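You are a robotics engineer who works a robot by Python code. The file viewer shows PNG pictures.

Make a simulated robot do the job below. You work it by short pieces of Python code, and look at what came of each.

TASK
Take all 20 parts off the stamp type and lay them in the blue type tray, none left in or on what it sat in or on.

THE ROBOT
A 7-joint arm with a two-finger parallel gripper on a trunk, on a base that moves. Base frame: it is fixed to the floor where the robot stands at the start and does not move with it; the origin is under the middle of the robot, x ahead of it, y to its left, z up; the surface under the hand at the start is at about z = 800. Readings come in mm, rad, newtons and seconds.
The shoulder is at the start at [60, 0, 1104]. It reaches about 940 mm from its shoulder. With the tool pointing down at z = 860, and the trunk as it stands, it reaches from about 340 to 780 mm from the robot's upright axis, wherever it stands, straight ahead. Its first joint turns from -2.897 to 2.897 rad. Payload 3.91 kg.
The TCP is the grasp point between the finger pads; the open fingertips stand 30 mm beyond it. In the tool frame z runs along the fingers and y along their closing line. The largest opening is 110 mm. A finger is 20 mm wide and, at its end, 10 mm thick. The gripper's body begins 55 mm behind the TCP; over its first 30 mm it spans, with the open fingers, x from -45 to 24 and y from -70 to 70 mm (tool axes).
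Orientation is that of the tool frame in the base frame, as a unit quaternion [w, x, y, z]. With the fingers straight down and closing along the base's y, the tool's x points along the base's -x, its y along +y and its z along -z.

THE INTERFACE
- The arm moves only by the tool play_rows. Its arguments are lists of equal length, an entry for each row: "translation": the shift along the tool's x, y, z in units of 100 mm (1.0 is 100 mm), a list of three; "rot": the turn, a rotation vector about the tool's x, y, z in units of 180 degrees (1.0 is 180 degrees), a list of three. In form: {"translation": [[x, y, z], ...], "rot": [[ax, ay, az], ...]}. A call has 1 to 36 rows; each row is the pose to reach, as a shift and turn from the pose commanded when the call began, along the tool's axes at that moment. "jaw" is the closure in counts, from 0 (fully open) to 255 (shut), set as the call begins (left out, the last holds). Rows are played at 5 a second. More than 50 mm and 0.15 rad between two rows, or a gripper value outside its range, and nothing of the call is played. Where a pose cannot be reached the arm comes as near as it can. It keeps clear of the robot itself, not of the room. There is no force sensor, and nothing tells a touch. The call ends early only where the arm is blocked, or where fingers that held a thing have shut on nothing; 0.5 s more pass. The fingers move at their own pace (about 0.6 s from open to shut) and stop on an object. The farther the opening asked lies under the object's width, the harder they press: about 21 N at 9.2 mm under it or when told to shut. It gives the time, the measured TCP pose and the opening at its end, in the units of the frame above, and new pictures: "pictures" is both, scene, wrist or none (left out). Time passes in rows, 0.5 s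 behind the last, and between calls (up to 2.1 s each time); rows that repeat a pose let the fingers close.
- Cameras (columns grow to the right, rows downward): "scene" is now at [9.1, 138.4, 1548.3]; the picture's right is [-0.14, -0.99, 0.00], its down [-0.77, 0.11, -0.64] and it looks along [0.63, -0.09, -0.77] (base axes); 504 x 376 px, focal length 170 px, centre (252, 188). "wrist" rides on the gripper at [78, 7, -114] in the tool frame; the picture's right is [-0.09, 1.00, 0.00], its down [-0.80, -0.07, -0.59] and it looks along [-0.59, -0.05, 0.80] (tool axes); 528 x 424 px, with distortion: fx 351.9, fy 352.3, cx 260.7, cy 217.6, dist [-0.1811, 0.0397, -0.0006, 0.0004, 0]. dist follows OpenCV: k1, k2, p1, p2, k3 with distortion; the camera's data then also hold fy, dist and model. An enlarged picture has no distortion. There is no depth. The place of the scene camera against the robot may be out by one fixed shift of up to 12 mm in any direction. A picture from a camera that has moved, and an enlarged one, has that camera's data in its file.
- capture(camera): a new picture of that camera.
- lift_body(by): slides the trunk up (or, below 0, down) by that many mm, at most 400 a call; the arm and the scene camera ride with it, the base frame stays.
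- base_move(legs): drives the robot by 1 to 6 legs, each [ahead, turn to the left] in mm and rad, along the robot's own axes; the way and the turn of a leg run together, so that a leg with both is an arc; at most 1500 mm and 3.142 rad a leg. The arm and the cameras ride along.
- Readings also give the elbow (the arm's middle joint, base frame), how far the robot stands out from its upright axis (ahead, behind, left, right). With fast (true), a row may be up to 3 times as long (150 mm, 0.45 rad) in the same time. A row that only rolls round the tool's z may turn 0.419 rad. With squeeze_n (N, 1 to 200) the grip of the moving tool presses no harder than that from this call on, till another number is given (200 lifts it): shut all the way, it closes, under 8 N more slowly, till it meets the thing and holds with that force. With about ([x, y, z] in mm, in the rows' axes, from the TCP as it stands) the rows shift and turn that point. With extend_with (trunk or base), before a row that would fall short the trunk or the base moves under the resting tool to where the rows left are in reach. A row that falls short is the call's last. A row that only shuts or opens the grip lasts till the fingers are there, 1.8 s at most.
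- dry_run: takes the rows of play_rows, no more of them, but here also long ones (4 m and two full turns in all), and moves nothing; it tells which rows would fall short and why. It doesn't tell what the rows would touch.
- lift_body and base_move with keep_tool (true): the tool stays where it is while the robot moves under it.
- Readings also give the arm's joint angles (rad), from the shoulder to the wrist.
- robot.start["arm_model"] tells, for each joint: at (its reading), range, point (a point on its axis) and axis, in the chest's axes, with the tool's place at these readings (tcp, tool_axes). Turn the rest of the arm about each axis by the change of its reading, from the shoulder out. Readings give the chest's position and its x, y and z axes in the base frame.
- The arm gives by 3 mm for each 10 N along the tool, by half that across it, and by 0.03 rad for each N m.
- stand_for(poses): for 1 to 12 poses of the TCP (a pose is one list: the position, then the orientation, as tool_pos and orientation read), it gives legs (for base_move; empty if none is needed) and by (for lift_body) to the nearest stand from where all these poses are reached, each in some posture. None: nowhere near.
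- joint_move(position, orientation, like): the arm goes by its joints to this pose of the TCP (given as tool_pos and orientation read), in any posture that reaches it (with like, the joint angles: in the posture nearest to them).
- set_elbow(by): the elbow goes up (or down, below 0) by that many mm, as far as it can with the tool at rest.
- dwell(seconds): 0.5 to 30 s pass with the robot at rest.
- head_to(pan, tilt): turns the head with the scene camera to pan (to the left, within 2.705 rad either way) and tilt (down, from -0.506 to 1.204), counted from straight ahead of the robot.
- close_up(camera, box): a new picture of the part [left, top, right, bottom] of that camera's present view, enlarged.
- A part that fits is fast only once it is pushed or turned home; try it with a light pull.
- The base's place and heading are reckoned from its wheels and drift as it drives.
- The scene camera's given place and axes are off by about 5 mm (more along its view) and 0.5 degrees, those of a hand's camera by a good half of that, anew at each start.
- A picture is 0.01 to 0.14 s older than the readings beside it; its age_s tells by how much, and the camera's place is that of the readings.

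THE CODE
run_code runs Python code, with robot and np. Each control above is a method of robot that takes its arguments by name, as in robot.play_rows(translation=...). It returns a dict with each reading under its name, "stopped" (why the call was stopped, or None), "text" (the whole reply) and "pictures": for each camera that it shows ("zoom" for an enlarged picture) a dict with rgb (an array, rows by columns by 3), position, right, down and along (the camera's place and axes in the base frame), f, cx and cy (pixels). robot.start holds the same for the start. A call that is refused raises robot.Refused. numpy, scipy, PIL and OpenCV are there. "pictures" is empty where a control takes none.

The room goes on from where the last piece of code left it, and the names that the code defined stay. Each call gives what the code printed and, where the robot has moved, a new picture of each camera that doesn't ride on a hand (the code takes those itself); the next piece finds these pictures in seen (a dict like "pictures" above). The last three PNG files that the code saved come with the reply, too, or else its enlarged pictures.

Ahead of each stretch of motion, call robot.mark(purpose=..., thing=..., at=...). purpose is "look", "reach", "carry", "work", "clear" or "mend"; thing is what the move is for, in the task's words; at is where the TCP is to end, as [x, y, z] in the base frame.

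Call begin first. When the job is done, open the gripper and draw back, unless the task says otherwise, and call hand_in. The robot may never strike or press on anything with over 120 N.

Request:
begin()

```text
The code runs in /workdir/runs/start0.
time_s: 0.0
tool_pos: [365.1, 190.1, 1141.2]
orientation: [0.0, 0.0, 1.0, -0.001]
finger_gap: 109.9
joint angles: [-0.389, -0.005, 0.168, 2.087, 0.0, 1.059, 0.557]
elbow: [84.3, 19.6, 1487.9]
trunk travel left (down, up): [-549.0, 61.0]
robot x, y, heading: [0.1, 1.6, -0.002]
stands out: [421.0, 258.0, 260.0, 258.0]
chest position: [-0.6, 0.2, 1104.1]
chest axes: [[1.0, 0.0, 0.0], [0.0, 1.0, -0.0001], [0.0, 0.0001, 1.0]]
head pan, tilt: [-0.136, 0.883]
at 0 s; pictures: scene
```

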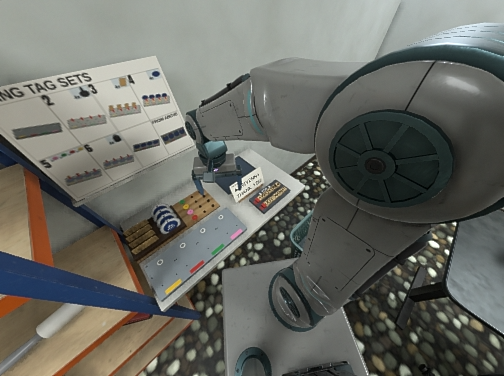

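```python
from PIL import Image
print(robot.start['text'])
print(robot.start['arm_model'])
r=robot.close_up(camera='scene', box=[110,130,320,310])
Image.fromarray(r['pictures']['zoom']['rgb']).save('a.png')
r=robot.close_up(camera='scene', box=[220,155,304,218])
Image.fromarray(r['pictures']['zoom']['rgb']).save('b.png')
r=robot.capture(camera='wrist')
Image.fromarray(r['pictures']['wrist']['rgb']).save('c.png')
print({k:v for k,v in r['pictures']['wrist'].items() if k!='rgb'})
```

```text
time_s: 0.0
tool_pos: [365.1, 190.1, 1141.2]
orientation: [0.0, 0.0, 1.0, -0.001]
finger_gap: 109.9
joint angles: [-0.389, -0.005, 0.168, 2.087, 0.0, 1.059, 0.557]
elbow: [84.3, 19.6, 1487.9]
trunk travel left (down, up): [-549.0, 61.0]
robot x, y, heading: [0.1, 1.6, -0.002]
stands out: [421.0, 258.0, 260.0, 258.0]
chest position: [-0.6, 0.2, 1104.1]
chest axes: [[1.0, 0.0, 0.0], [0.0, 1.0, -0.0001], [0.0, 0.0001, 1.0]]
head pan, tilt: [-0.136, 0.883]
{'at': [-0.39008, -0.00524, 0.16703, 2.08689, 0.00087, 1.05994, 0.55659], 'range': [[-2.86234, 2.86234], [-1.46608, 2.05949], [-2.56563, 2.56563], [0.03491, 2.56563], [-2.86234, 2.86234], [-2.00713, 2.00713], [-3.00197, 3.00197]], 'point': [[60.0, -0.1, -159.9], [60.0, -0.1, 0.1], [59.4, -0.4, 114.1], [90.2, 19.0, 380.3], [188.8, 80.4, 358.5], [365.1, 190.1, 242.1], [365.1, 190.1, 172.1]], 'axis': [[0.0, 0.0001, -1.0], [-0.3802, 0.9249, 0.0001], [-0.0049, -0.0021, 1.0], [-0.5286, 0.8488, -0.0008], [0.7407, 0.4608, -0.4889], [-0.5283, 0.849, -0.0001], [0.0001, 0.0, -1.0]], 'slides': [False, False, False, False, False, False, False], 'tcp': [365.1, 190.1, 37.1], 'tool_axes': [[-1.0, -0.0001, -0.0001], [-0.0001, 1.0, 0.0], [0.0001, 0.0, -1.0]]}
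{'position': array([ 288.4,  198.8, 1253.7]), 'right': array([8.680e-02, 9.962e-01, 1.000e-04]), 'down': array([ 0.801 , -0.0698,  0.5946]), 'along': array([ 0.5923, -0.0515, -0.804 ]), 'f': 351.9, 'cx': 260.7, 'cy': 217.6, 'fy': 352.3, 'dist': array([-0.1811,  0.0397, -0.0006,  0.0004,  0.    ]), 'model': 'radial', 'age_s': 0.087}
at 0 s; pictures: a.png, b.png, c.png
```

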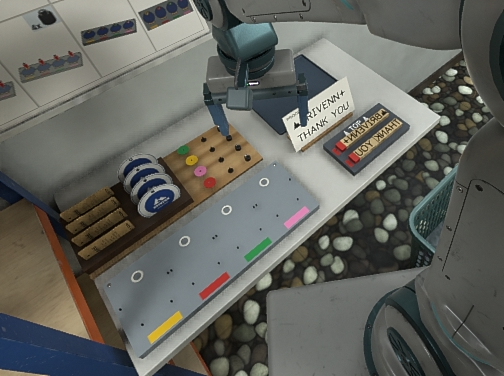

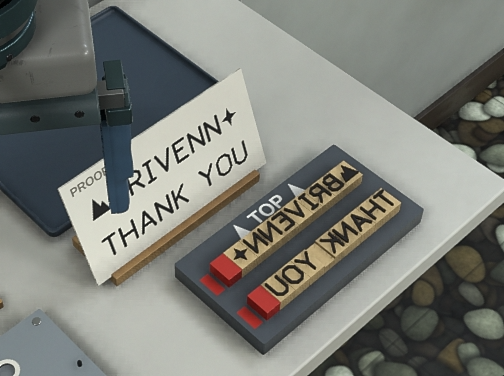

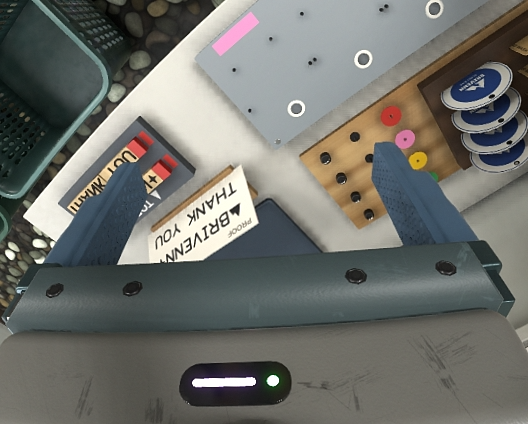

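```python
def zoom(cam, box, name=None, up=1):
    r=robot.close_up(camera=cam, box=box)
    p=r['pictures']['zoom']
    if name:
        im=Image.fromarray(p['rgb'])
        if up!=1: im=im.resize((int(im.width*up),int(im.height*up)),Image.LANCZOS)
        im.save(name)
    return p
z1=zoom('scene',[246,176,296,216],'a.png',2)
print({k:v for k,v in z1.items() if k!='rgb'}, z1['rgb'].shape)
z2=zoom('wrist',[50,105,200,225],'b.png',2)
print({k:v for k,v in z2.items() if k!='rgb'}, z2['rgb'].shape)
z3=zoom('scene',[0,50,200,200],'c.png',2)
```

```text
{'position': array([   9.1,  138.4, 1548.3]), 'right': array([-1.365e-01, -9.906e-01,  1.000e-04]), 'down': array([-0.7651,  0.1053, -0.6353]), 'along': array([ 0.6293, -0.0868, -0.7723]), 'f': 1601.9, 'cx': 73.4, 'cy': 112.8, 'age_s': 0.097} (376, 504, 3)
{'position': array([ 288.4,  198.8, 1253.7]), 'right': array([8.680e-02, 9.962e-01, 1.000e-04]), 'down': array([ 0.801 , -0.0698,  0.5946]), 'along': array([ 0.5923, -0.0515, -0.804 ]), 'f': 1091.7, 'cx': 717.2, 'cy': 391.1, 'age_s': 0.087} (425, 528, 3)
at 0 s; pictures: a.png, b.png, c.png
```

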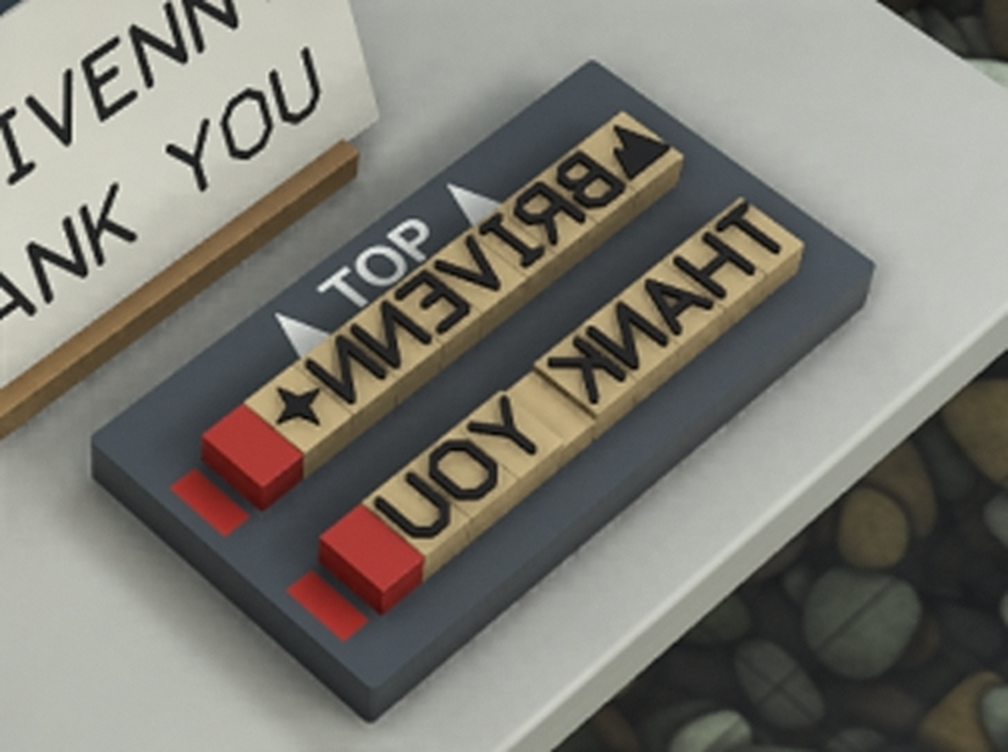

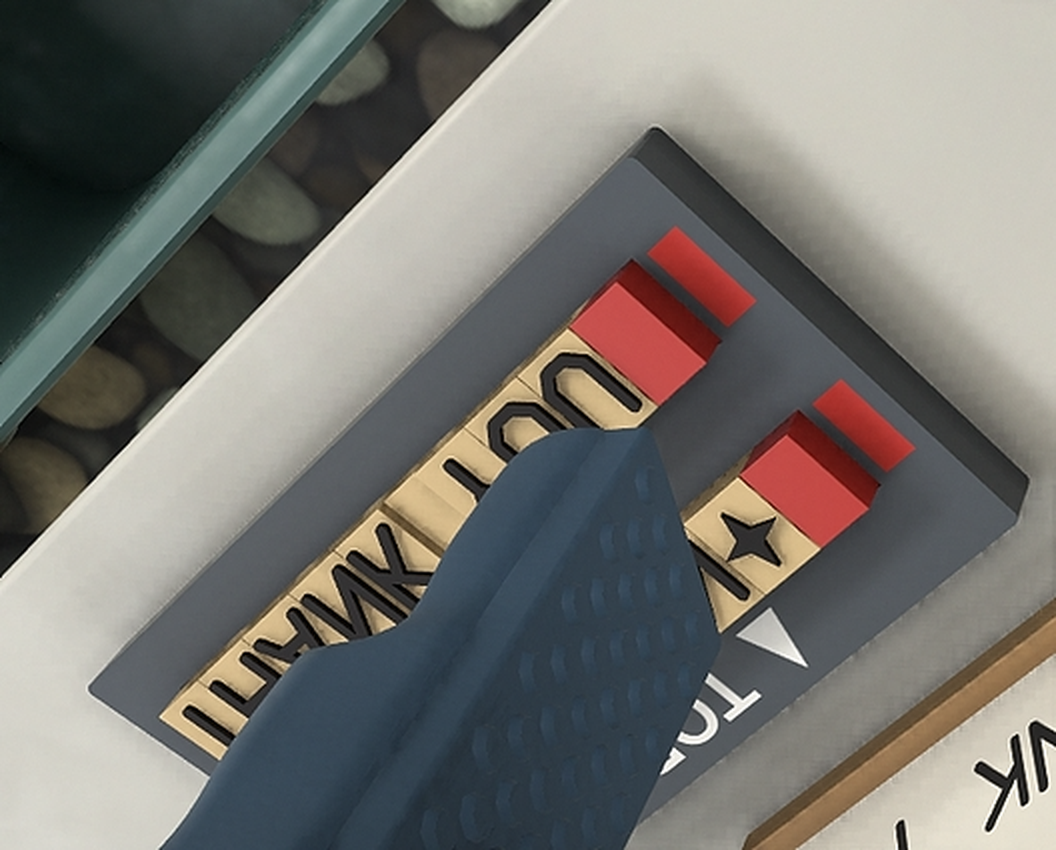

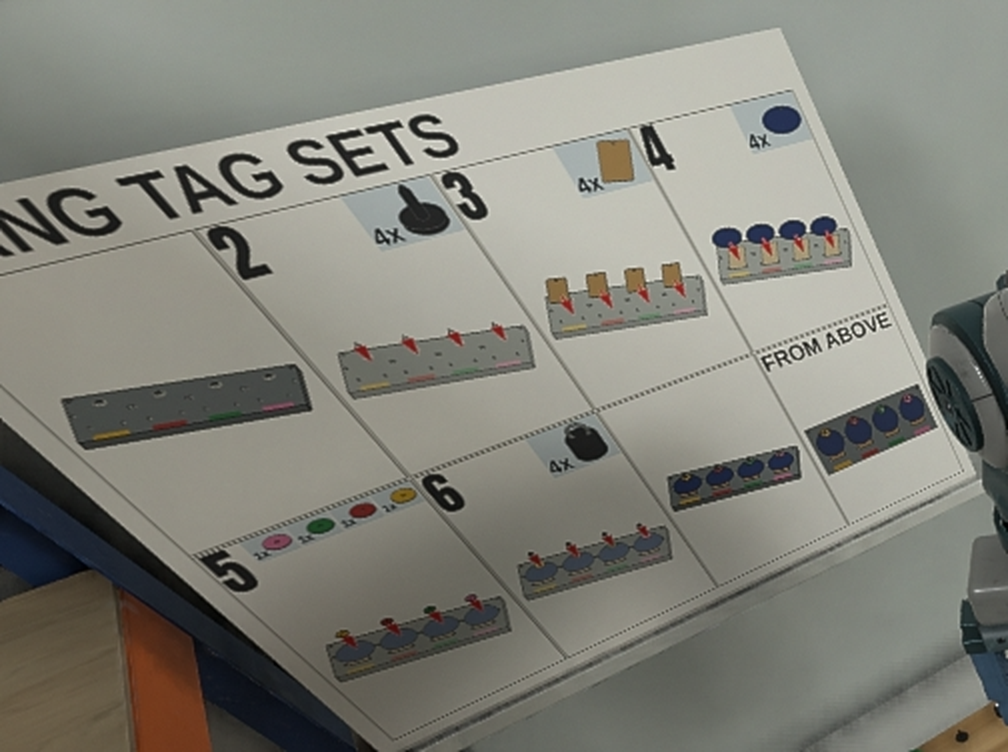

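```python
import cv2
from scipy.spatial.transform import Rotation as Rot
np.set_printoptions(precision=2,suppress=True,linewidth=150)
def ray(p,u,v):
    if 'dist' in p and p.get('dist') is not None:
        K=np.array([[p['f'],0,p['cx']],[0,p['fy'],p['cy']],[0,0,1]])
        x,y=cv2.undistortPointsIter(np.array([[[u,v]]],float),K,np.array(p['dist']),None,None,(3,50,1e-8))[0,0]
    else:
        x=(u-p['cx'])/p['f']; y=(v-p['cy'])/p['f']
    d=np.array(p['along'])+x*np.array(p['right'])+y*np.array(p['down'])
    return np.array(p['position'],float), d/np.linalg.norm(d)
def onz(p,u,v,z):
    o,d=ray(p,u,v); return o+d*(z-o[2])/d[2]
def tri(*obs):
    A=np.zeros((3,3));b=np.zeros(3);rs=[ray(*o) for o in obs]
    for o,d in rs:
        M=np.eye(3)-np.outer(d,d);A+=M;b+=M@o
    X=np.linalg.solve(A,b)
    return X,[float(np.linalg.norm(np.cross(X-o,d))) for o,d in rs]
def proj(p,X):
    X=np.atleast_2d(X)-np.array(p['position'])
    z=X@np.array(p['along']);x=X@np.array(p['right'])/z;y=X@np.array(p['down'])/z
    if 'dist' in p and p.get('dist') is not None:
        k1,k2,p1,p2,k3=p['dist'];r2=x*x+y*y;s=1+k1*r2+k2*r2*r2+k3*r2**3
        x,y=x*s+2*p1*x*y+p2*(r2+2*x*x),y*s+p1*(r2+2*y*y)+2*p2*x*y
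        return np.c_[p['cx']+p['f']*x,p['cy']+p['fy']*y]
    return np.c_[p['cx']+p['f']*x,p['cy']+p['f']*y]
pairs={'A':((92,437),(1018,515)),'C':((875,265),(88,688)),'D':((370,688),(635,157)),'Db':((372,722),(655,127)),'Ab':((93,475),(1029,481)),
'r2a':((424,555),(570,328)),'r2b':((381,590),(612,285)),'r2c':((320,538),(700,362)),'r2d':((364,503),(657,405)),
'r1a':((303,452),(740,477)),'r1b':((262,486),(782,434)),'r1c':((203,437),(866,510)),'r1d':((245,404),(822,548)),'T':((804,243),(160,717))}
for k,(a,b) in pairs.items():
    print(k,*tri((z1,a[0]/2,a[1]/2),(z2,b[0]/2,b[1]/2)))
z3=zoom('scene',[200,135,280,195],'a.png',2)
z4=zoom('wrist',[130,145,340,290],'b.png',2)
z5=zoom('scene',[200,130,504,376],'c.png',2)
```

```text
A [523.71  83.59 824.82] [1.7735301801483976, 1.773530180148408]
C [ 555.42 -150.16  819.79] [3.0013516134771545, 3.001351613477249]
D [437.15  20.98 819.77] [1.625866061492369, 1.6258660614923977]
Db [437.57  19.46 801.19] [1.775864474337012, 1.7758644743370542]
Ab [525.14  83.14 805.3 ] [1.2006534575904015, 1.2006534575902854]
r2a [467.79   1.4  832.34] [1.8858204601125215, 1.8858204601124624]
r2b [457.46  14.83 835.13] [1.1674328004801897, 1.167432800480168]
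r2c [475.69  27.96 835.35] [1.1544687338463948, 1.1544687338463413]
r2d [486.85  14.07 831.84] [1.804237426290709, 1.8042374262906626]
r1a [504.33  27.83 833.87] [1.766599365638817, 1.7665993656387917]
r1b [493.18  40.94 836.74] [1.4286107081537902, 1.4286107081538215]
r1c [514.06  53.61 833.62] [0.9460317171201458, 0.9460317171201951]
r1d [524.29  40.49 831.71] [1.5090396475339405, 1.5090396475338916]
T [ 557.9  -127.86  830.92] [2.812300327658363, 2.812300327658039]
at 0 s; pictures: a.png, b.png, c.png
```

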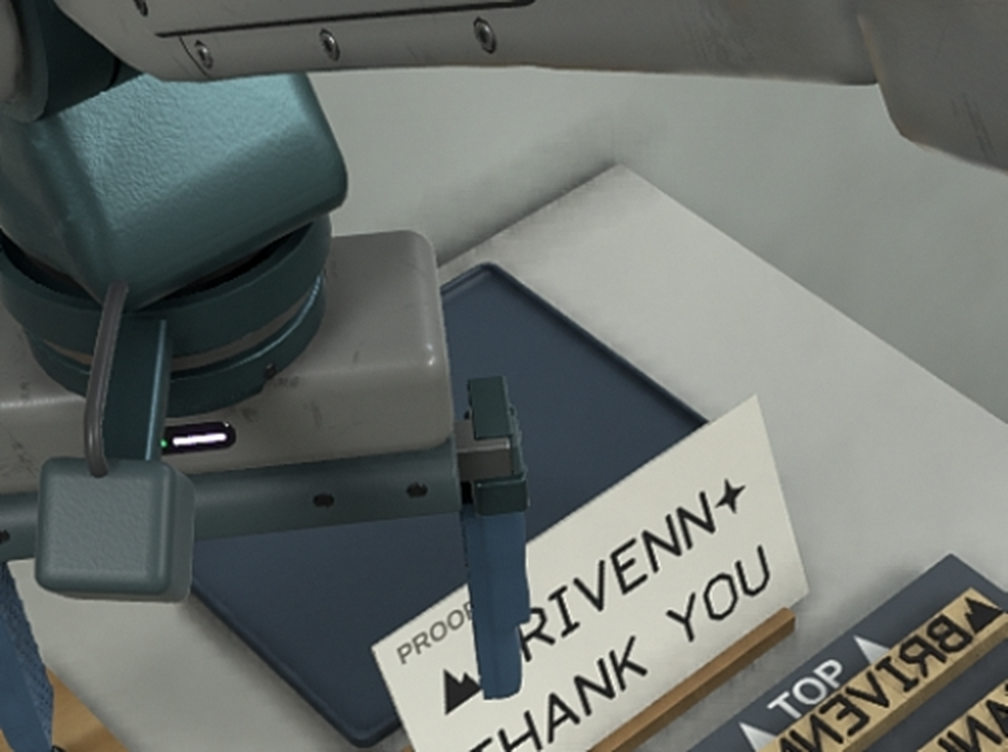

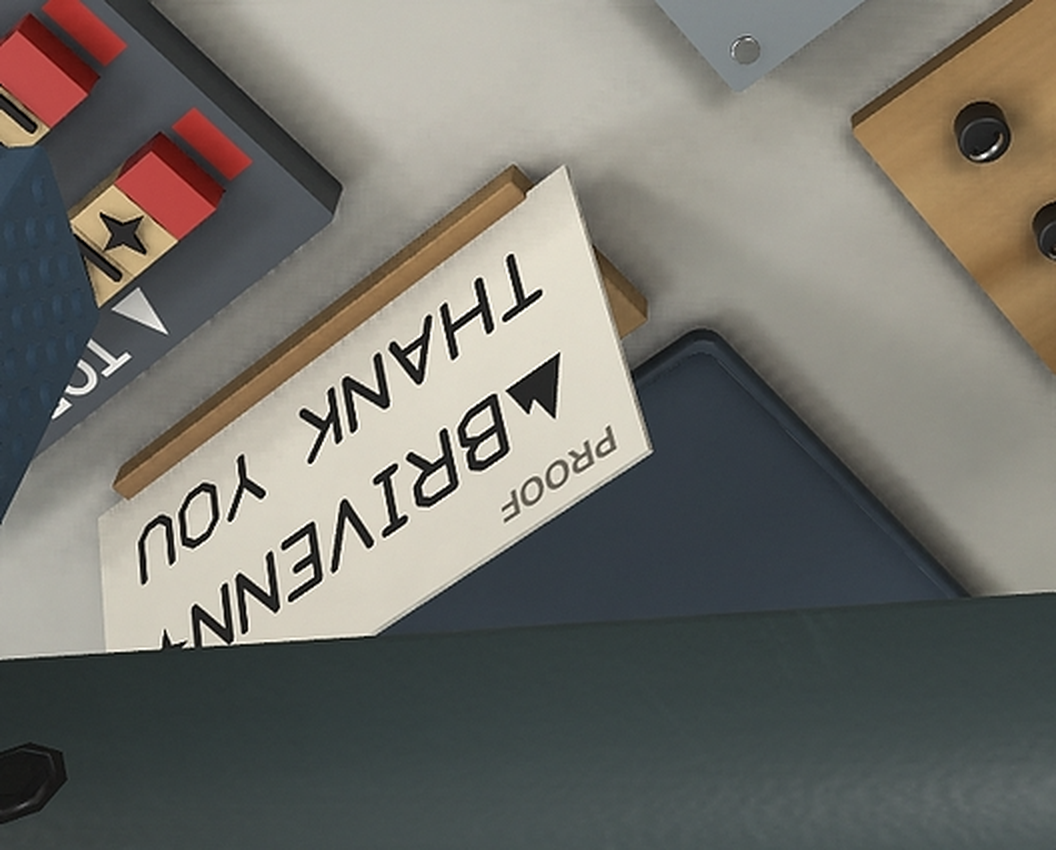

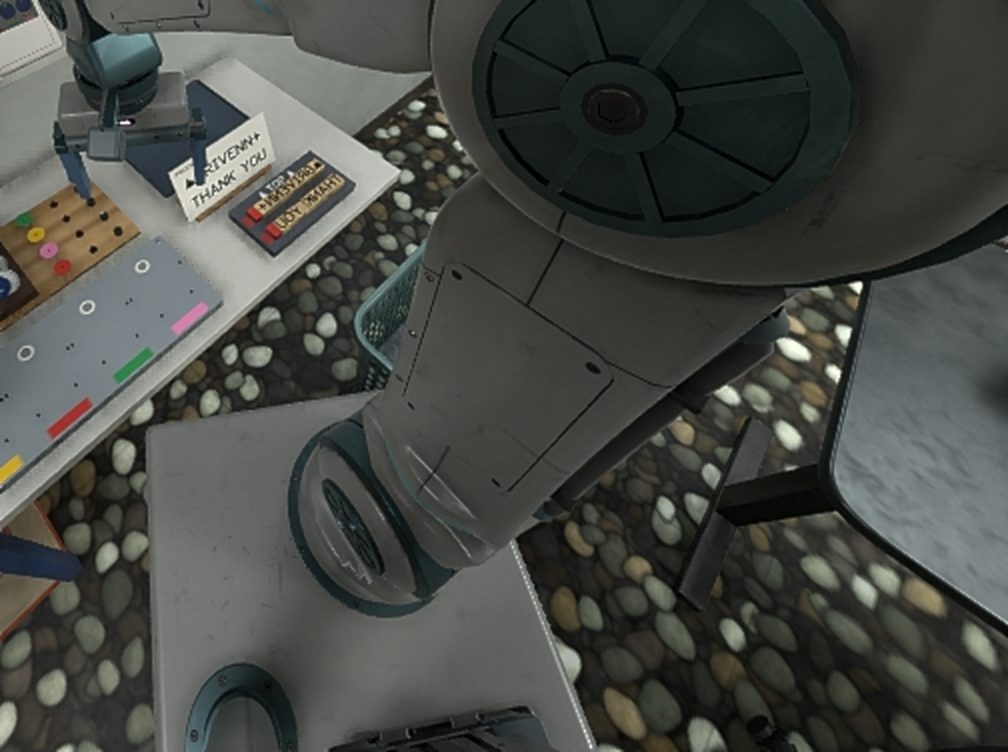

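```python
for k,(a,b) in {'cardTL':((372,648),(652,452)),'cardBR':((808,597),(100,517)),'traynear':((358,742),(700,334))}.items():
    print(k,*tri((z3,a[0]/2,a[1]/2),(z4,b[0]/2,b[1]/2)))
for k,a,z in [('trayfar',(490,262),812),('trayR',(708,425),812),('trayL',(192,582),812),('tablecorner',(618,165),800),('cardTR',(756,396),900)]:
    print(k,onz(z3,a[0]/2,a[1]/2,z))
print(onz(z4,965/2,595/2,812),onz(z4,635/2,372/2,812))
z6=zoom('scene',[180,130,260,190],'a.png',2)
z7=zoom('wrist',[110,120,198,190],'b.png',2)
z8=zoom('wrist',[55,160,125,220],'c.png',2)
```

```text
cardTL [542.33 174.15 920.85] [0.643978624446108, 0.6439786244460395]
cardBR [636.18 -18.82 813.29] [1.301073305883698, 1.301073305883729]
traynear [559.57 186.52 842.85] [0.3318429469718859, 0.33184294697192085]
trayfar [893.43 104.13 812.  ]
trayR [756.34   8.76 812.  ]
trayL [686.75 260.1  812.  ]
tablecorner [981.29  25.01 800.  ]
cardTR [682.08   0.65 900.  ]
[695.56 268.41 812.  ] [592.65 164.07 812.  ]
at 0 s; pictures: a.png, b.png, c.png
```

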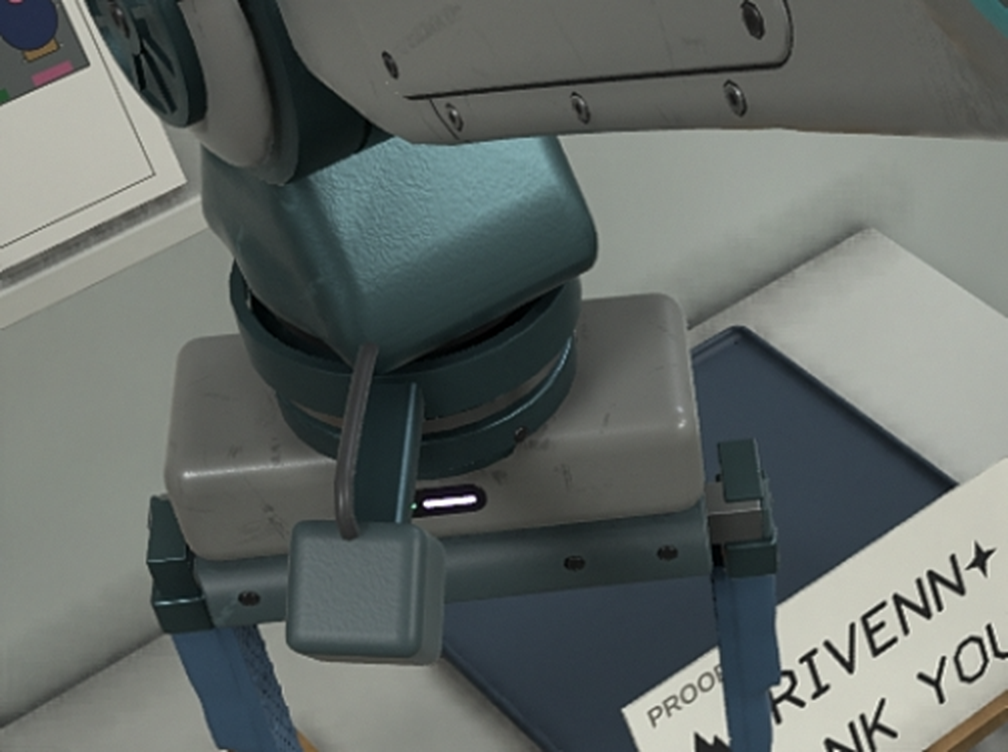

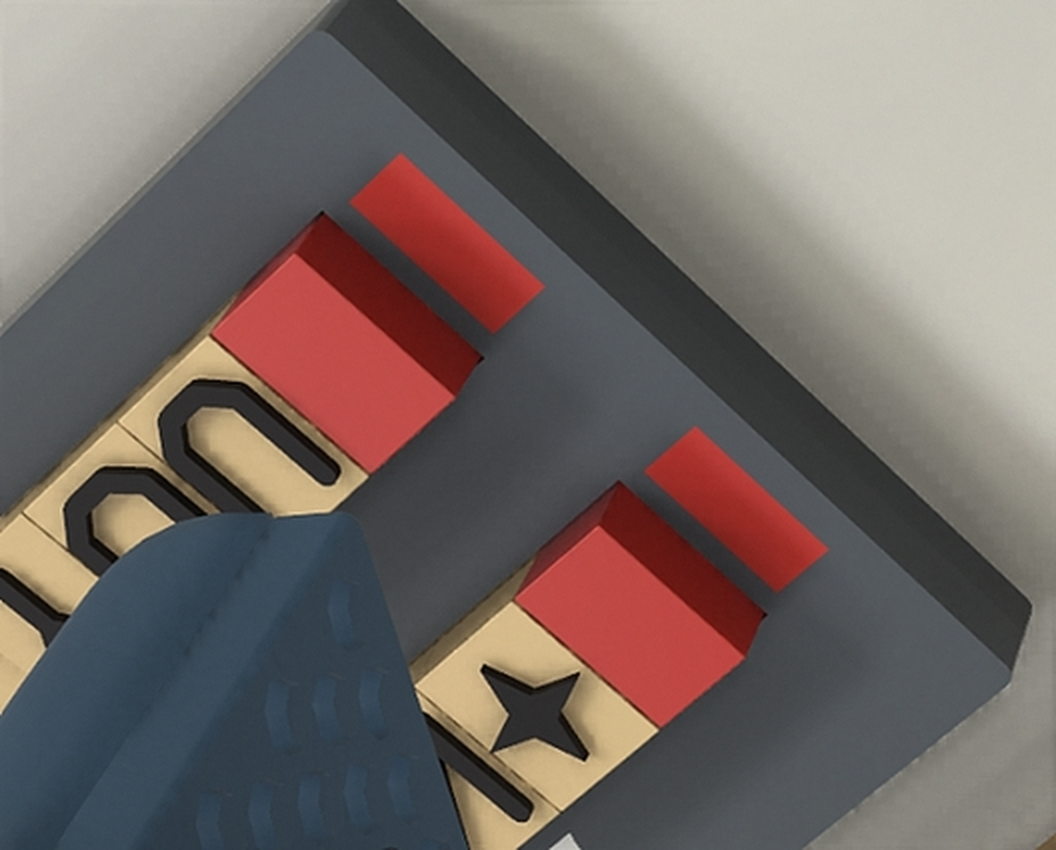

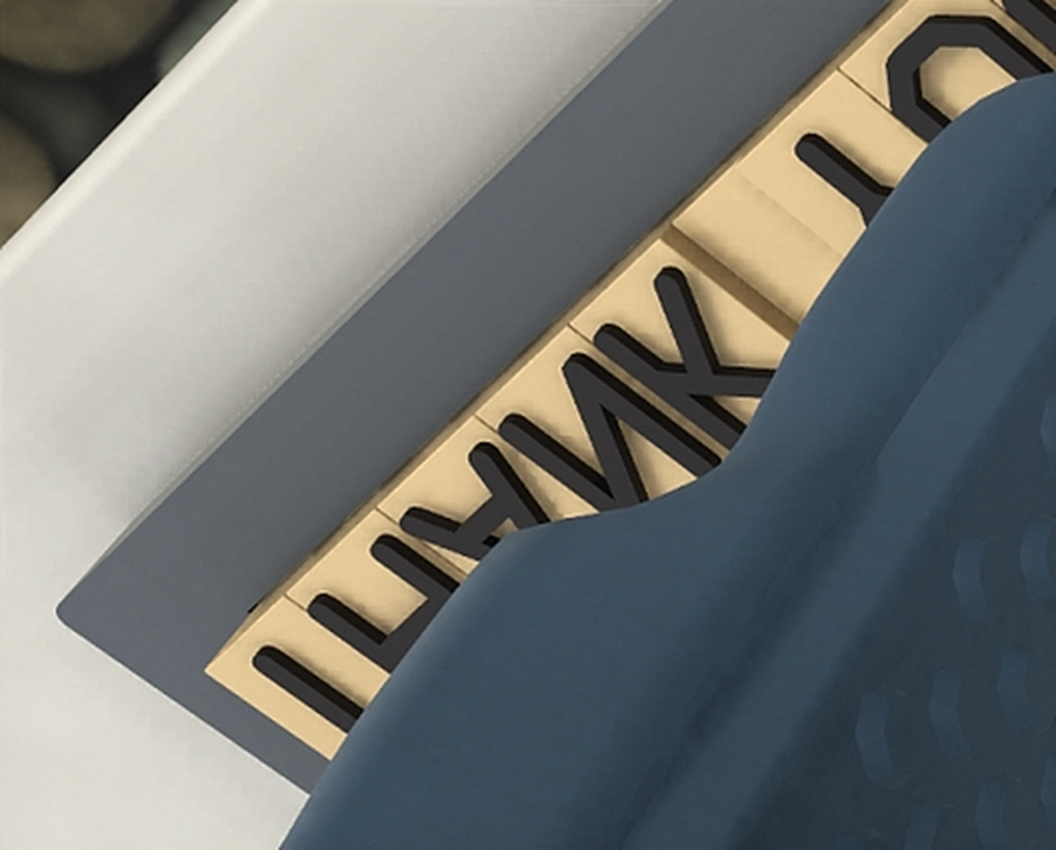

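```python
fL=zoom('wrist',[70,150,170,230],'a.png',2)
fR=zoom('wrist',[355,130,455,210],'b.png',2)
fS=zoom('scene',[186,155,252,204],'c.png',2)
st0=robot.start
print(st0.keys())
for p in (fL,fR,fS): print({k:v for k,v in p.items() if k!='rgb'},p['rgb'].shape)
print(st0['tool_pos'],st0['orientation'])
```

```text
dict_keys(['stopped', 'text', 'time_s', 'tool_pos', 'orientation', 'finger_gap', 'joint angles', 'elbow', 'trunk travel left (down, up)', 'robot x, y, heading', 'stands out', 'chest position', 'chest axes', 'head pan, tilt', 'pictures', 'arm_model'])
{'position': array([ 288.4,  198.8, 1253.7]), 'right': array([0.09, 1.  , 0.  ]), 'down': array([ 0.8 , -0.07,  0.59]), 'along': array([ 0.59, -0.05, -0.8 ]), 'f': 1665.1, 'cx': 962.9, 'cy': 351.3, 'age_s': 0.087} (425, 528, 3)
{'position': array([ 288.4,  198.8, 1253.7]), 'right': array([0.09, 1.  , 0.  ]), 'down': array([ 0.8 , -0.07,  0.59]), 'along': array([ 0.59, -0.05, -0.8 ]), 'f': 1644.4, 'cx': -446.5, 'cy': 449.4, 'age_s': 0.087} (425, 528, 3)
{'position': array([   9.1,  138.4, 1548.3]), 'right': array([-0.14, -0.99,  0.  ]), 'down': array([-0.77,  0.11, -0.64]), 'along': array([ 0.63, -0.09, -0.77]), 'f': 1301.4, 'cx': 504.0, 'cy': 252.9, 'age_s': 0.097} (376, 504, 3)
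[365.1, 190.1, 1141.2] [0.0, 0.0, 1.0, -0.001]
at 0 s; pictures: a.png, b.png, c.png
```

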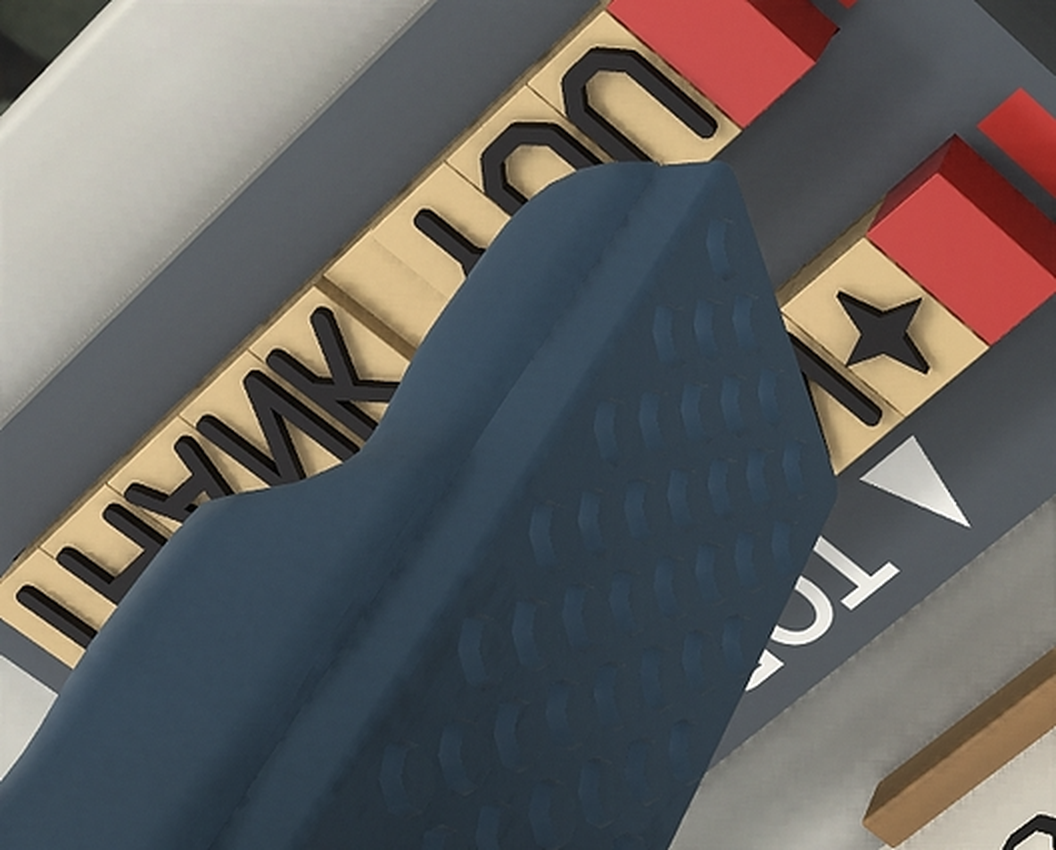

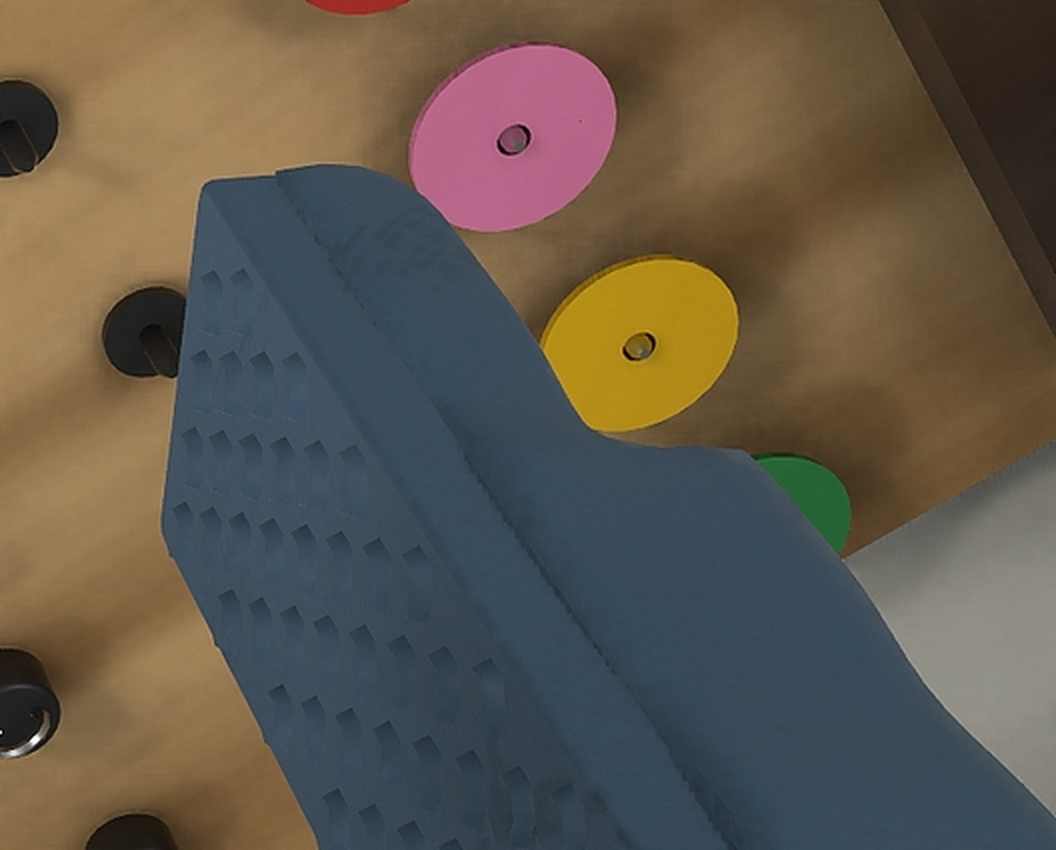

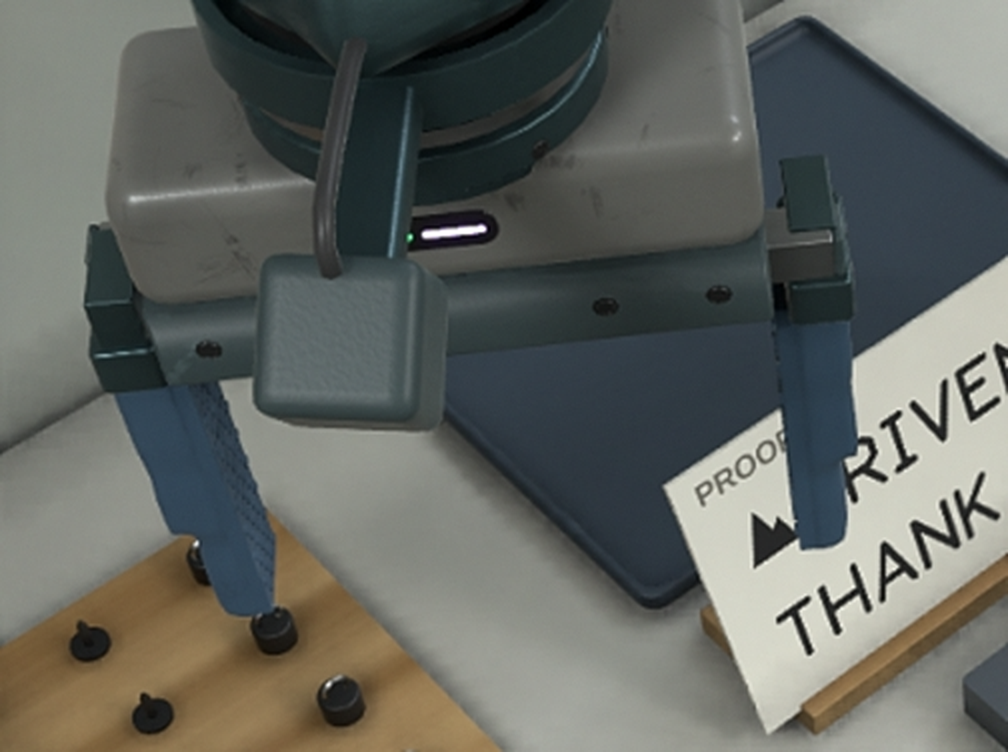

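```python
def q2R(q): return Rot.from_quat([q[1],q[2],q[3],q[0]]).as_matrix()
P0=np.array(st0['tool_pos']);R0=q2R(st0['orientation'])
tips=[(fL,(732,160),(10,-55,30)),(fL,(838,492),(-10,-55,30)),(fR,(203,182),(10,55,30)),(fR,(161,535),(-10,55,30))]
for p,a,t in tips:
    X=onz(p,a[0]/2,a[1]/2,P0[2]-30); print(R0.T@(X-P0),t)
print('cam in tool',R0.T@(fL['position']-P0))
for a,t in [((270,611),(10,55,30)),((277,545),(-10,55,30)),((802,549),(10,-55,30))]:
    X=onz(fS,a[0]/2,a[1]/2,P0[2]-30); print(R0.T@(X-P0),t)
ang=np.arctan2(-171.1,118.3)
U=np.array([np.cos(ang),np.sin(ang),0]);V=np.array([-U[1],U[0],0]);Z=np.array([0,0,1.])
def W(u,v,z): return u*U+v*V+z*Z
def S(X): X=np.array(X); return np.array([X@U,X@V,X@Z]).T
RG=np.c_[-U,V,-Z]
print(U,V,np.linalg.det(RG))
cmdP=P0.copy();cmdR=np.array([[-1,0,0],[0,1,0],[0,0,-1.]])
def rows(Ps,Rs):
    return dict(translation=[(cmdR.T@(P-cmdP)/100).tolist() for P in Ps],rot=[(Rot.from_matrix(cmdR.T@R).as_rotvec()/np.pi).tolist() for R in Rs])
for u,v,z in [(255,397,853),(420,442,853),(210,660,845),(400,660,845),(400,660,1000),(390,705,845),(390,705,1000),(340,705,1000),(340,705,845),(300,745,845),(260,745,845)]:
    r=robot.dry_run(**rows([W(u,v,z)],[RG])); print((u,v,z),np.hypot(u,v).round(),r['text'])
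```

```text
[  8.58 -54.07  30.11] (10, -55, 30)
[-10.21 -54.31  30.11] (-10, -55, 30)
[ 8.52 53.9  29.89] (10, 55, 30)
[-10.38  53.9   29.89] (-10, 55, 30)
cam in tool [  76.7     8.47 -112.52]
[ 7.05 56.99 29.89] (10, 55, 30)
[-10.78  56.25  29.89] (-10, 55, 30)
[  5.69 -55.35  30.11] (10, -55, 30)
[ 0.57 -0.82  0.  ] [0.82 0.57 0.  ] 1.0
(255, 397, 853) 472.0 every row is in reach
(420, 442, 853) 610.0 every row is in reach
(210, 660, 845) 693.0 every row is in reach
(400, 660, 845) 772.0 every row is in reach
(400, 660, 1000) 772.0 every row is in reach
(390, 705, 845) 806.0 would fall short: row 1 (row 1: the arm is stretched; short by 17.0 mm and 0.035 rad; no clear posture reaches the last pose from here; it does with the base 100.0 mm ahead and 0.0 to the left; it does with the tool turned by [0.297, -0.436, 0.0] rad about the base axes; with extend_with the robot looks for a place from which the rows are in reach)
(390, 705, 1000) 806.0 would fall short: row 1 (row 1: the arm is stretched; short by 22.0 mm and 0.035 rad; no clear posture reaches the last pose from here; it does with the base 100.0 mm ahead and 0.0 to the left; it does with the tool turned by [0.297, -0.436, 0.0] rad about the base axes; with extend_with the robot looks for a place from which the rows are in reach)
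(340, 705, 1000) 783.0 every row is in reach
(340, 705, 845) 783.0 every row is in reach
(300, 745, 845) 803.0 would fall short: row 1 (row 1: the arm is stretched; short by 16.0 mm and 0.035 rad; no clear posture reaches the last pose from here; it does with the base 100.0 mm ahead and 0.0 to the left; it does with the tool turned by [0.297, -0.436, 0.0] rad about the base axes; with extend_with the robot looks for a place from which the rows are in reach)
(260, 745, 845) 789.0 every row is in reach
at 0 s; pictures: scene
```

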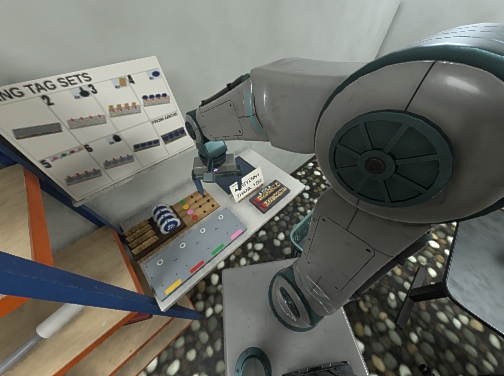

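```python
from scipy.spatial.transform import Slerp
def jaw(mm): return int(round(255*(1-mm/110)))
last=None
def play(Ps,Rs=None,**kw):
    global cmdP,cmdR,last
    if Rs is None: Rs=[cmdR]*len(Ps)
    r=robot.play_rows(**rows(Ps,Rs),**kw)
    last=r
    if r['stopped']:
        print('STOPPED',r['text'])
        cmdP=np.array(r['tool_pos']);cmdR=q2R(r['orientation'])
    else:
        cmdP=np.array(Ps[-1],float);cmdR=np.array(Rs[-1])
    e=np.array(r['tool_pos'])-Ps[-1]
    print('t %.1f'%r['time_s'],'uvz',S(r['tool_pos']),'err',S(e),'rot',Rot.from_matrix(Rs[-1].T@q2R(r['orientation'])).as_rotvec().round(4)*1000,'gap',r['finger_gap'],'n',len(Ps))
    return r
def ease(n):
    t=np.arange(1,n+1)/n; return t*t*(3-2*t)
print(S([472,14.6,834]),S([509,40.7,834]))
tgt=W(252,396.7,905)
robot.mark(purpose='reach',thing='red end block of the near row',at=tgt.tolist())
s=ease(12)
c=tgt+Z*130
Ps=[(1-t)**2*cmdP+2*t*(1-t)*c+t*t*tgt for t in s]
sl=Slerp([0,1],Rot.from_matrix([cmdR,RG]))
r=play(Ps,list(sl(s).as_matrix()),jaw=jaw(35),pictures='wrist')
print(r['text'])
w1=r['pictures']['wrist'];Image.fromarray(w1['rgb']).resize((1056,848),Image.LANCZOS).save('a.png')
h1=r
```

```text
[256.42 396.54 834.  ] [256.   441.82 834.  ]
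t 2.9 uvz [251.46 398.51 905.2 ] err [-0.54  1.81  0.2 ] rot [ 5.4  1.7 -2.8] gap 35.1 n 12
time_s: 2.9
tool_pos: [470.8, 19.8, 905.2]
orientation: [-0.002, 0.463, 0.886, -0.002]
finger_gap: 35.1
joint angles: [-0.148, 0.545, -0.122, 2.161, 0.147, 0.447, 0.874]
elbow: [288.6, 28.0, 1411.7]
joints allow a turn about the tool's z of: [2.967, -5.061]
trunk travel left (down, up): [-549.0, 61.0]
robot x, y, heading: [0.1, 1.6, -0.002]
stands out: [530.0, 258.0, 258.0, 258.0]
chest position: [-0.6, 0.1, 1104.1]
chest axes: [[1.0, 0.0, 0.0], [0.0, 1.0, -0.0001], [0.0, 0.0001, 1.0]]
head pan, tilt: [-0.136, 0.883]
at 3 s; pictures: scene, a.png
```

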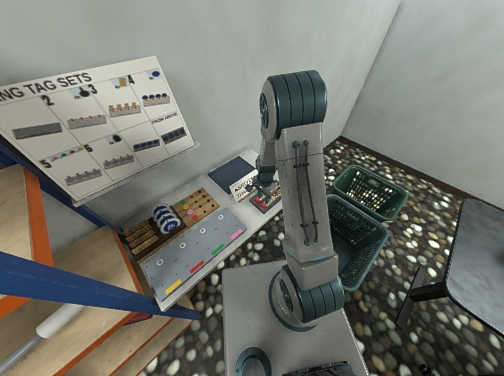

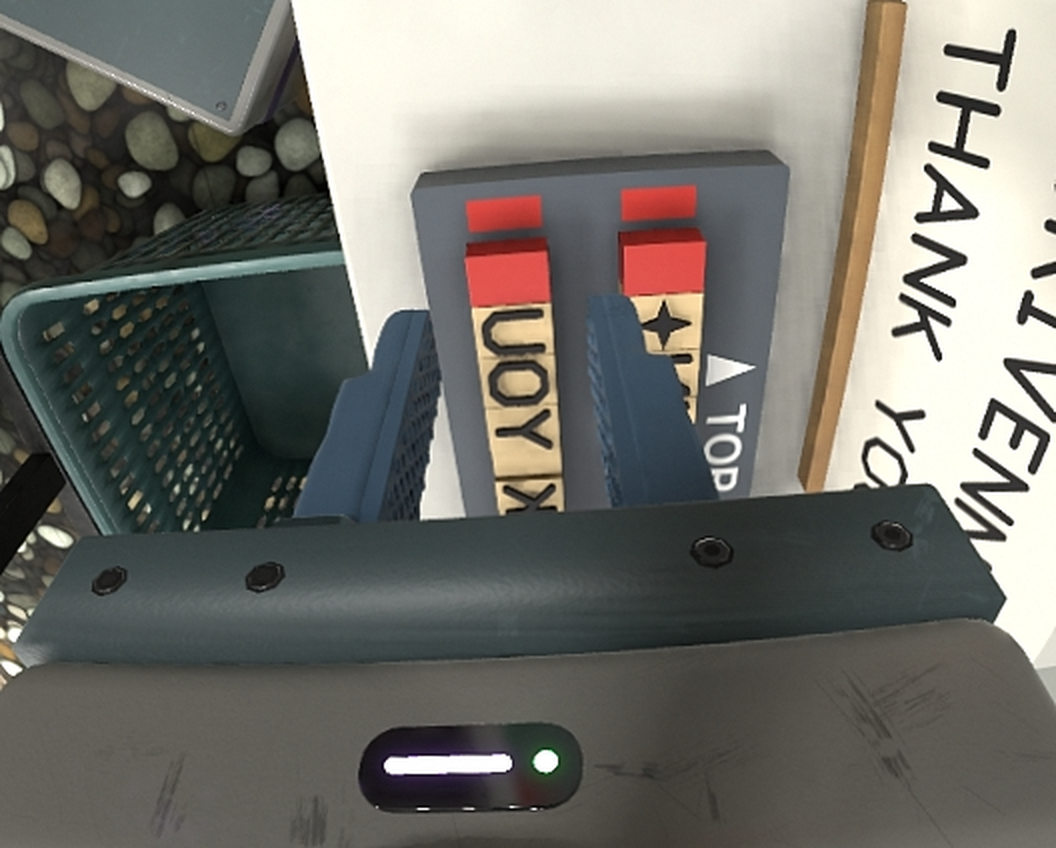

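```python
g1=zoom('wrist',[195,65,405,235],'a.png',2)
g2=zoom('wrist',[205,105,325,201],'b.png',2)
g3=zoom('scene',[200,146,284,209],'c.png',2)
r=robot.capture(camera='wrist');print(r['text'])
for p in (g1,g2,g3): print({k:v for k,v in p.items() if k!='rgb'},p['rgb'].shape)
```

```text
taken
{'position': array([ 432. ,   86.9, 1018. ]), 'right': array([ 0.87,  0.5 , -0.  ]), 'down': array([ 0.4 , -0.7 ,  0.59]), 'along': array([ 0.29, -0.52, -0.8 ]), 'f': 825.6, 'cx': 163.1, 'cy': 382.7, 'age_s': 0.092} (425, 528, 3)
{'position': array([ 432. ,   86.9, 1018. ]), 'right': array([ 0.87,  0.5 , -0.  ]), 'down': array([ 0.4 , -0.7 ,  0.59]), 'along': array([ 0.29, -0.52, -0.8 ]), 'f': 1511.6, 'cx': 244.7, 'cy': 495.5, 'age_s': 0.092} (425, 528, 3)
{'position': array([   9. ,  138.3, 1548.3]), 'right': array([-0.14, -0.99,  0.  ]), 'down': array([-0.77,  0.11, -0.64]), 'along': array([ 0.63, -0.09, -0.77]), 'f': 1017.1, 'cx': 311.7, 'cy': 250.7, 'age_s': 0.069} (376, 504, 3)
at 3 s; pictures: a.png, b.png, c.png
```

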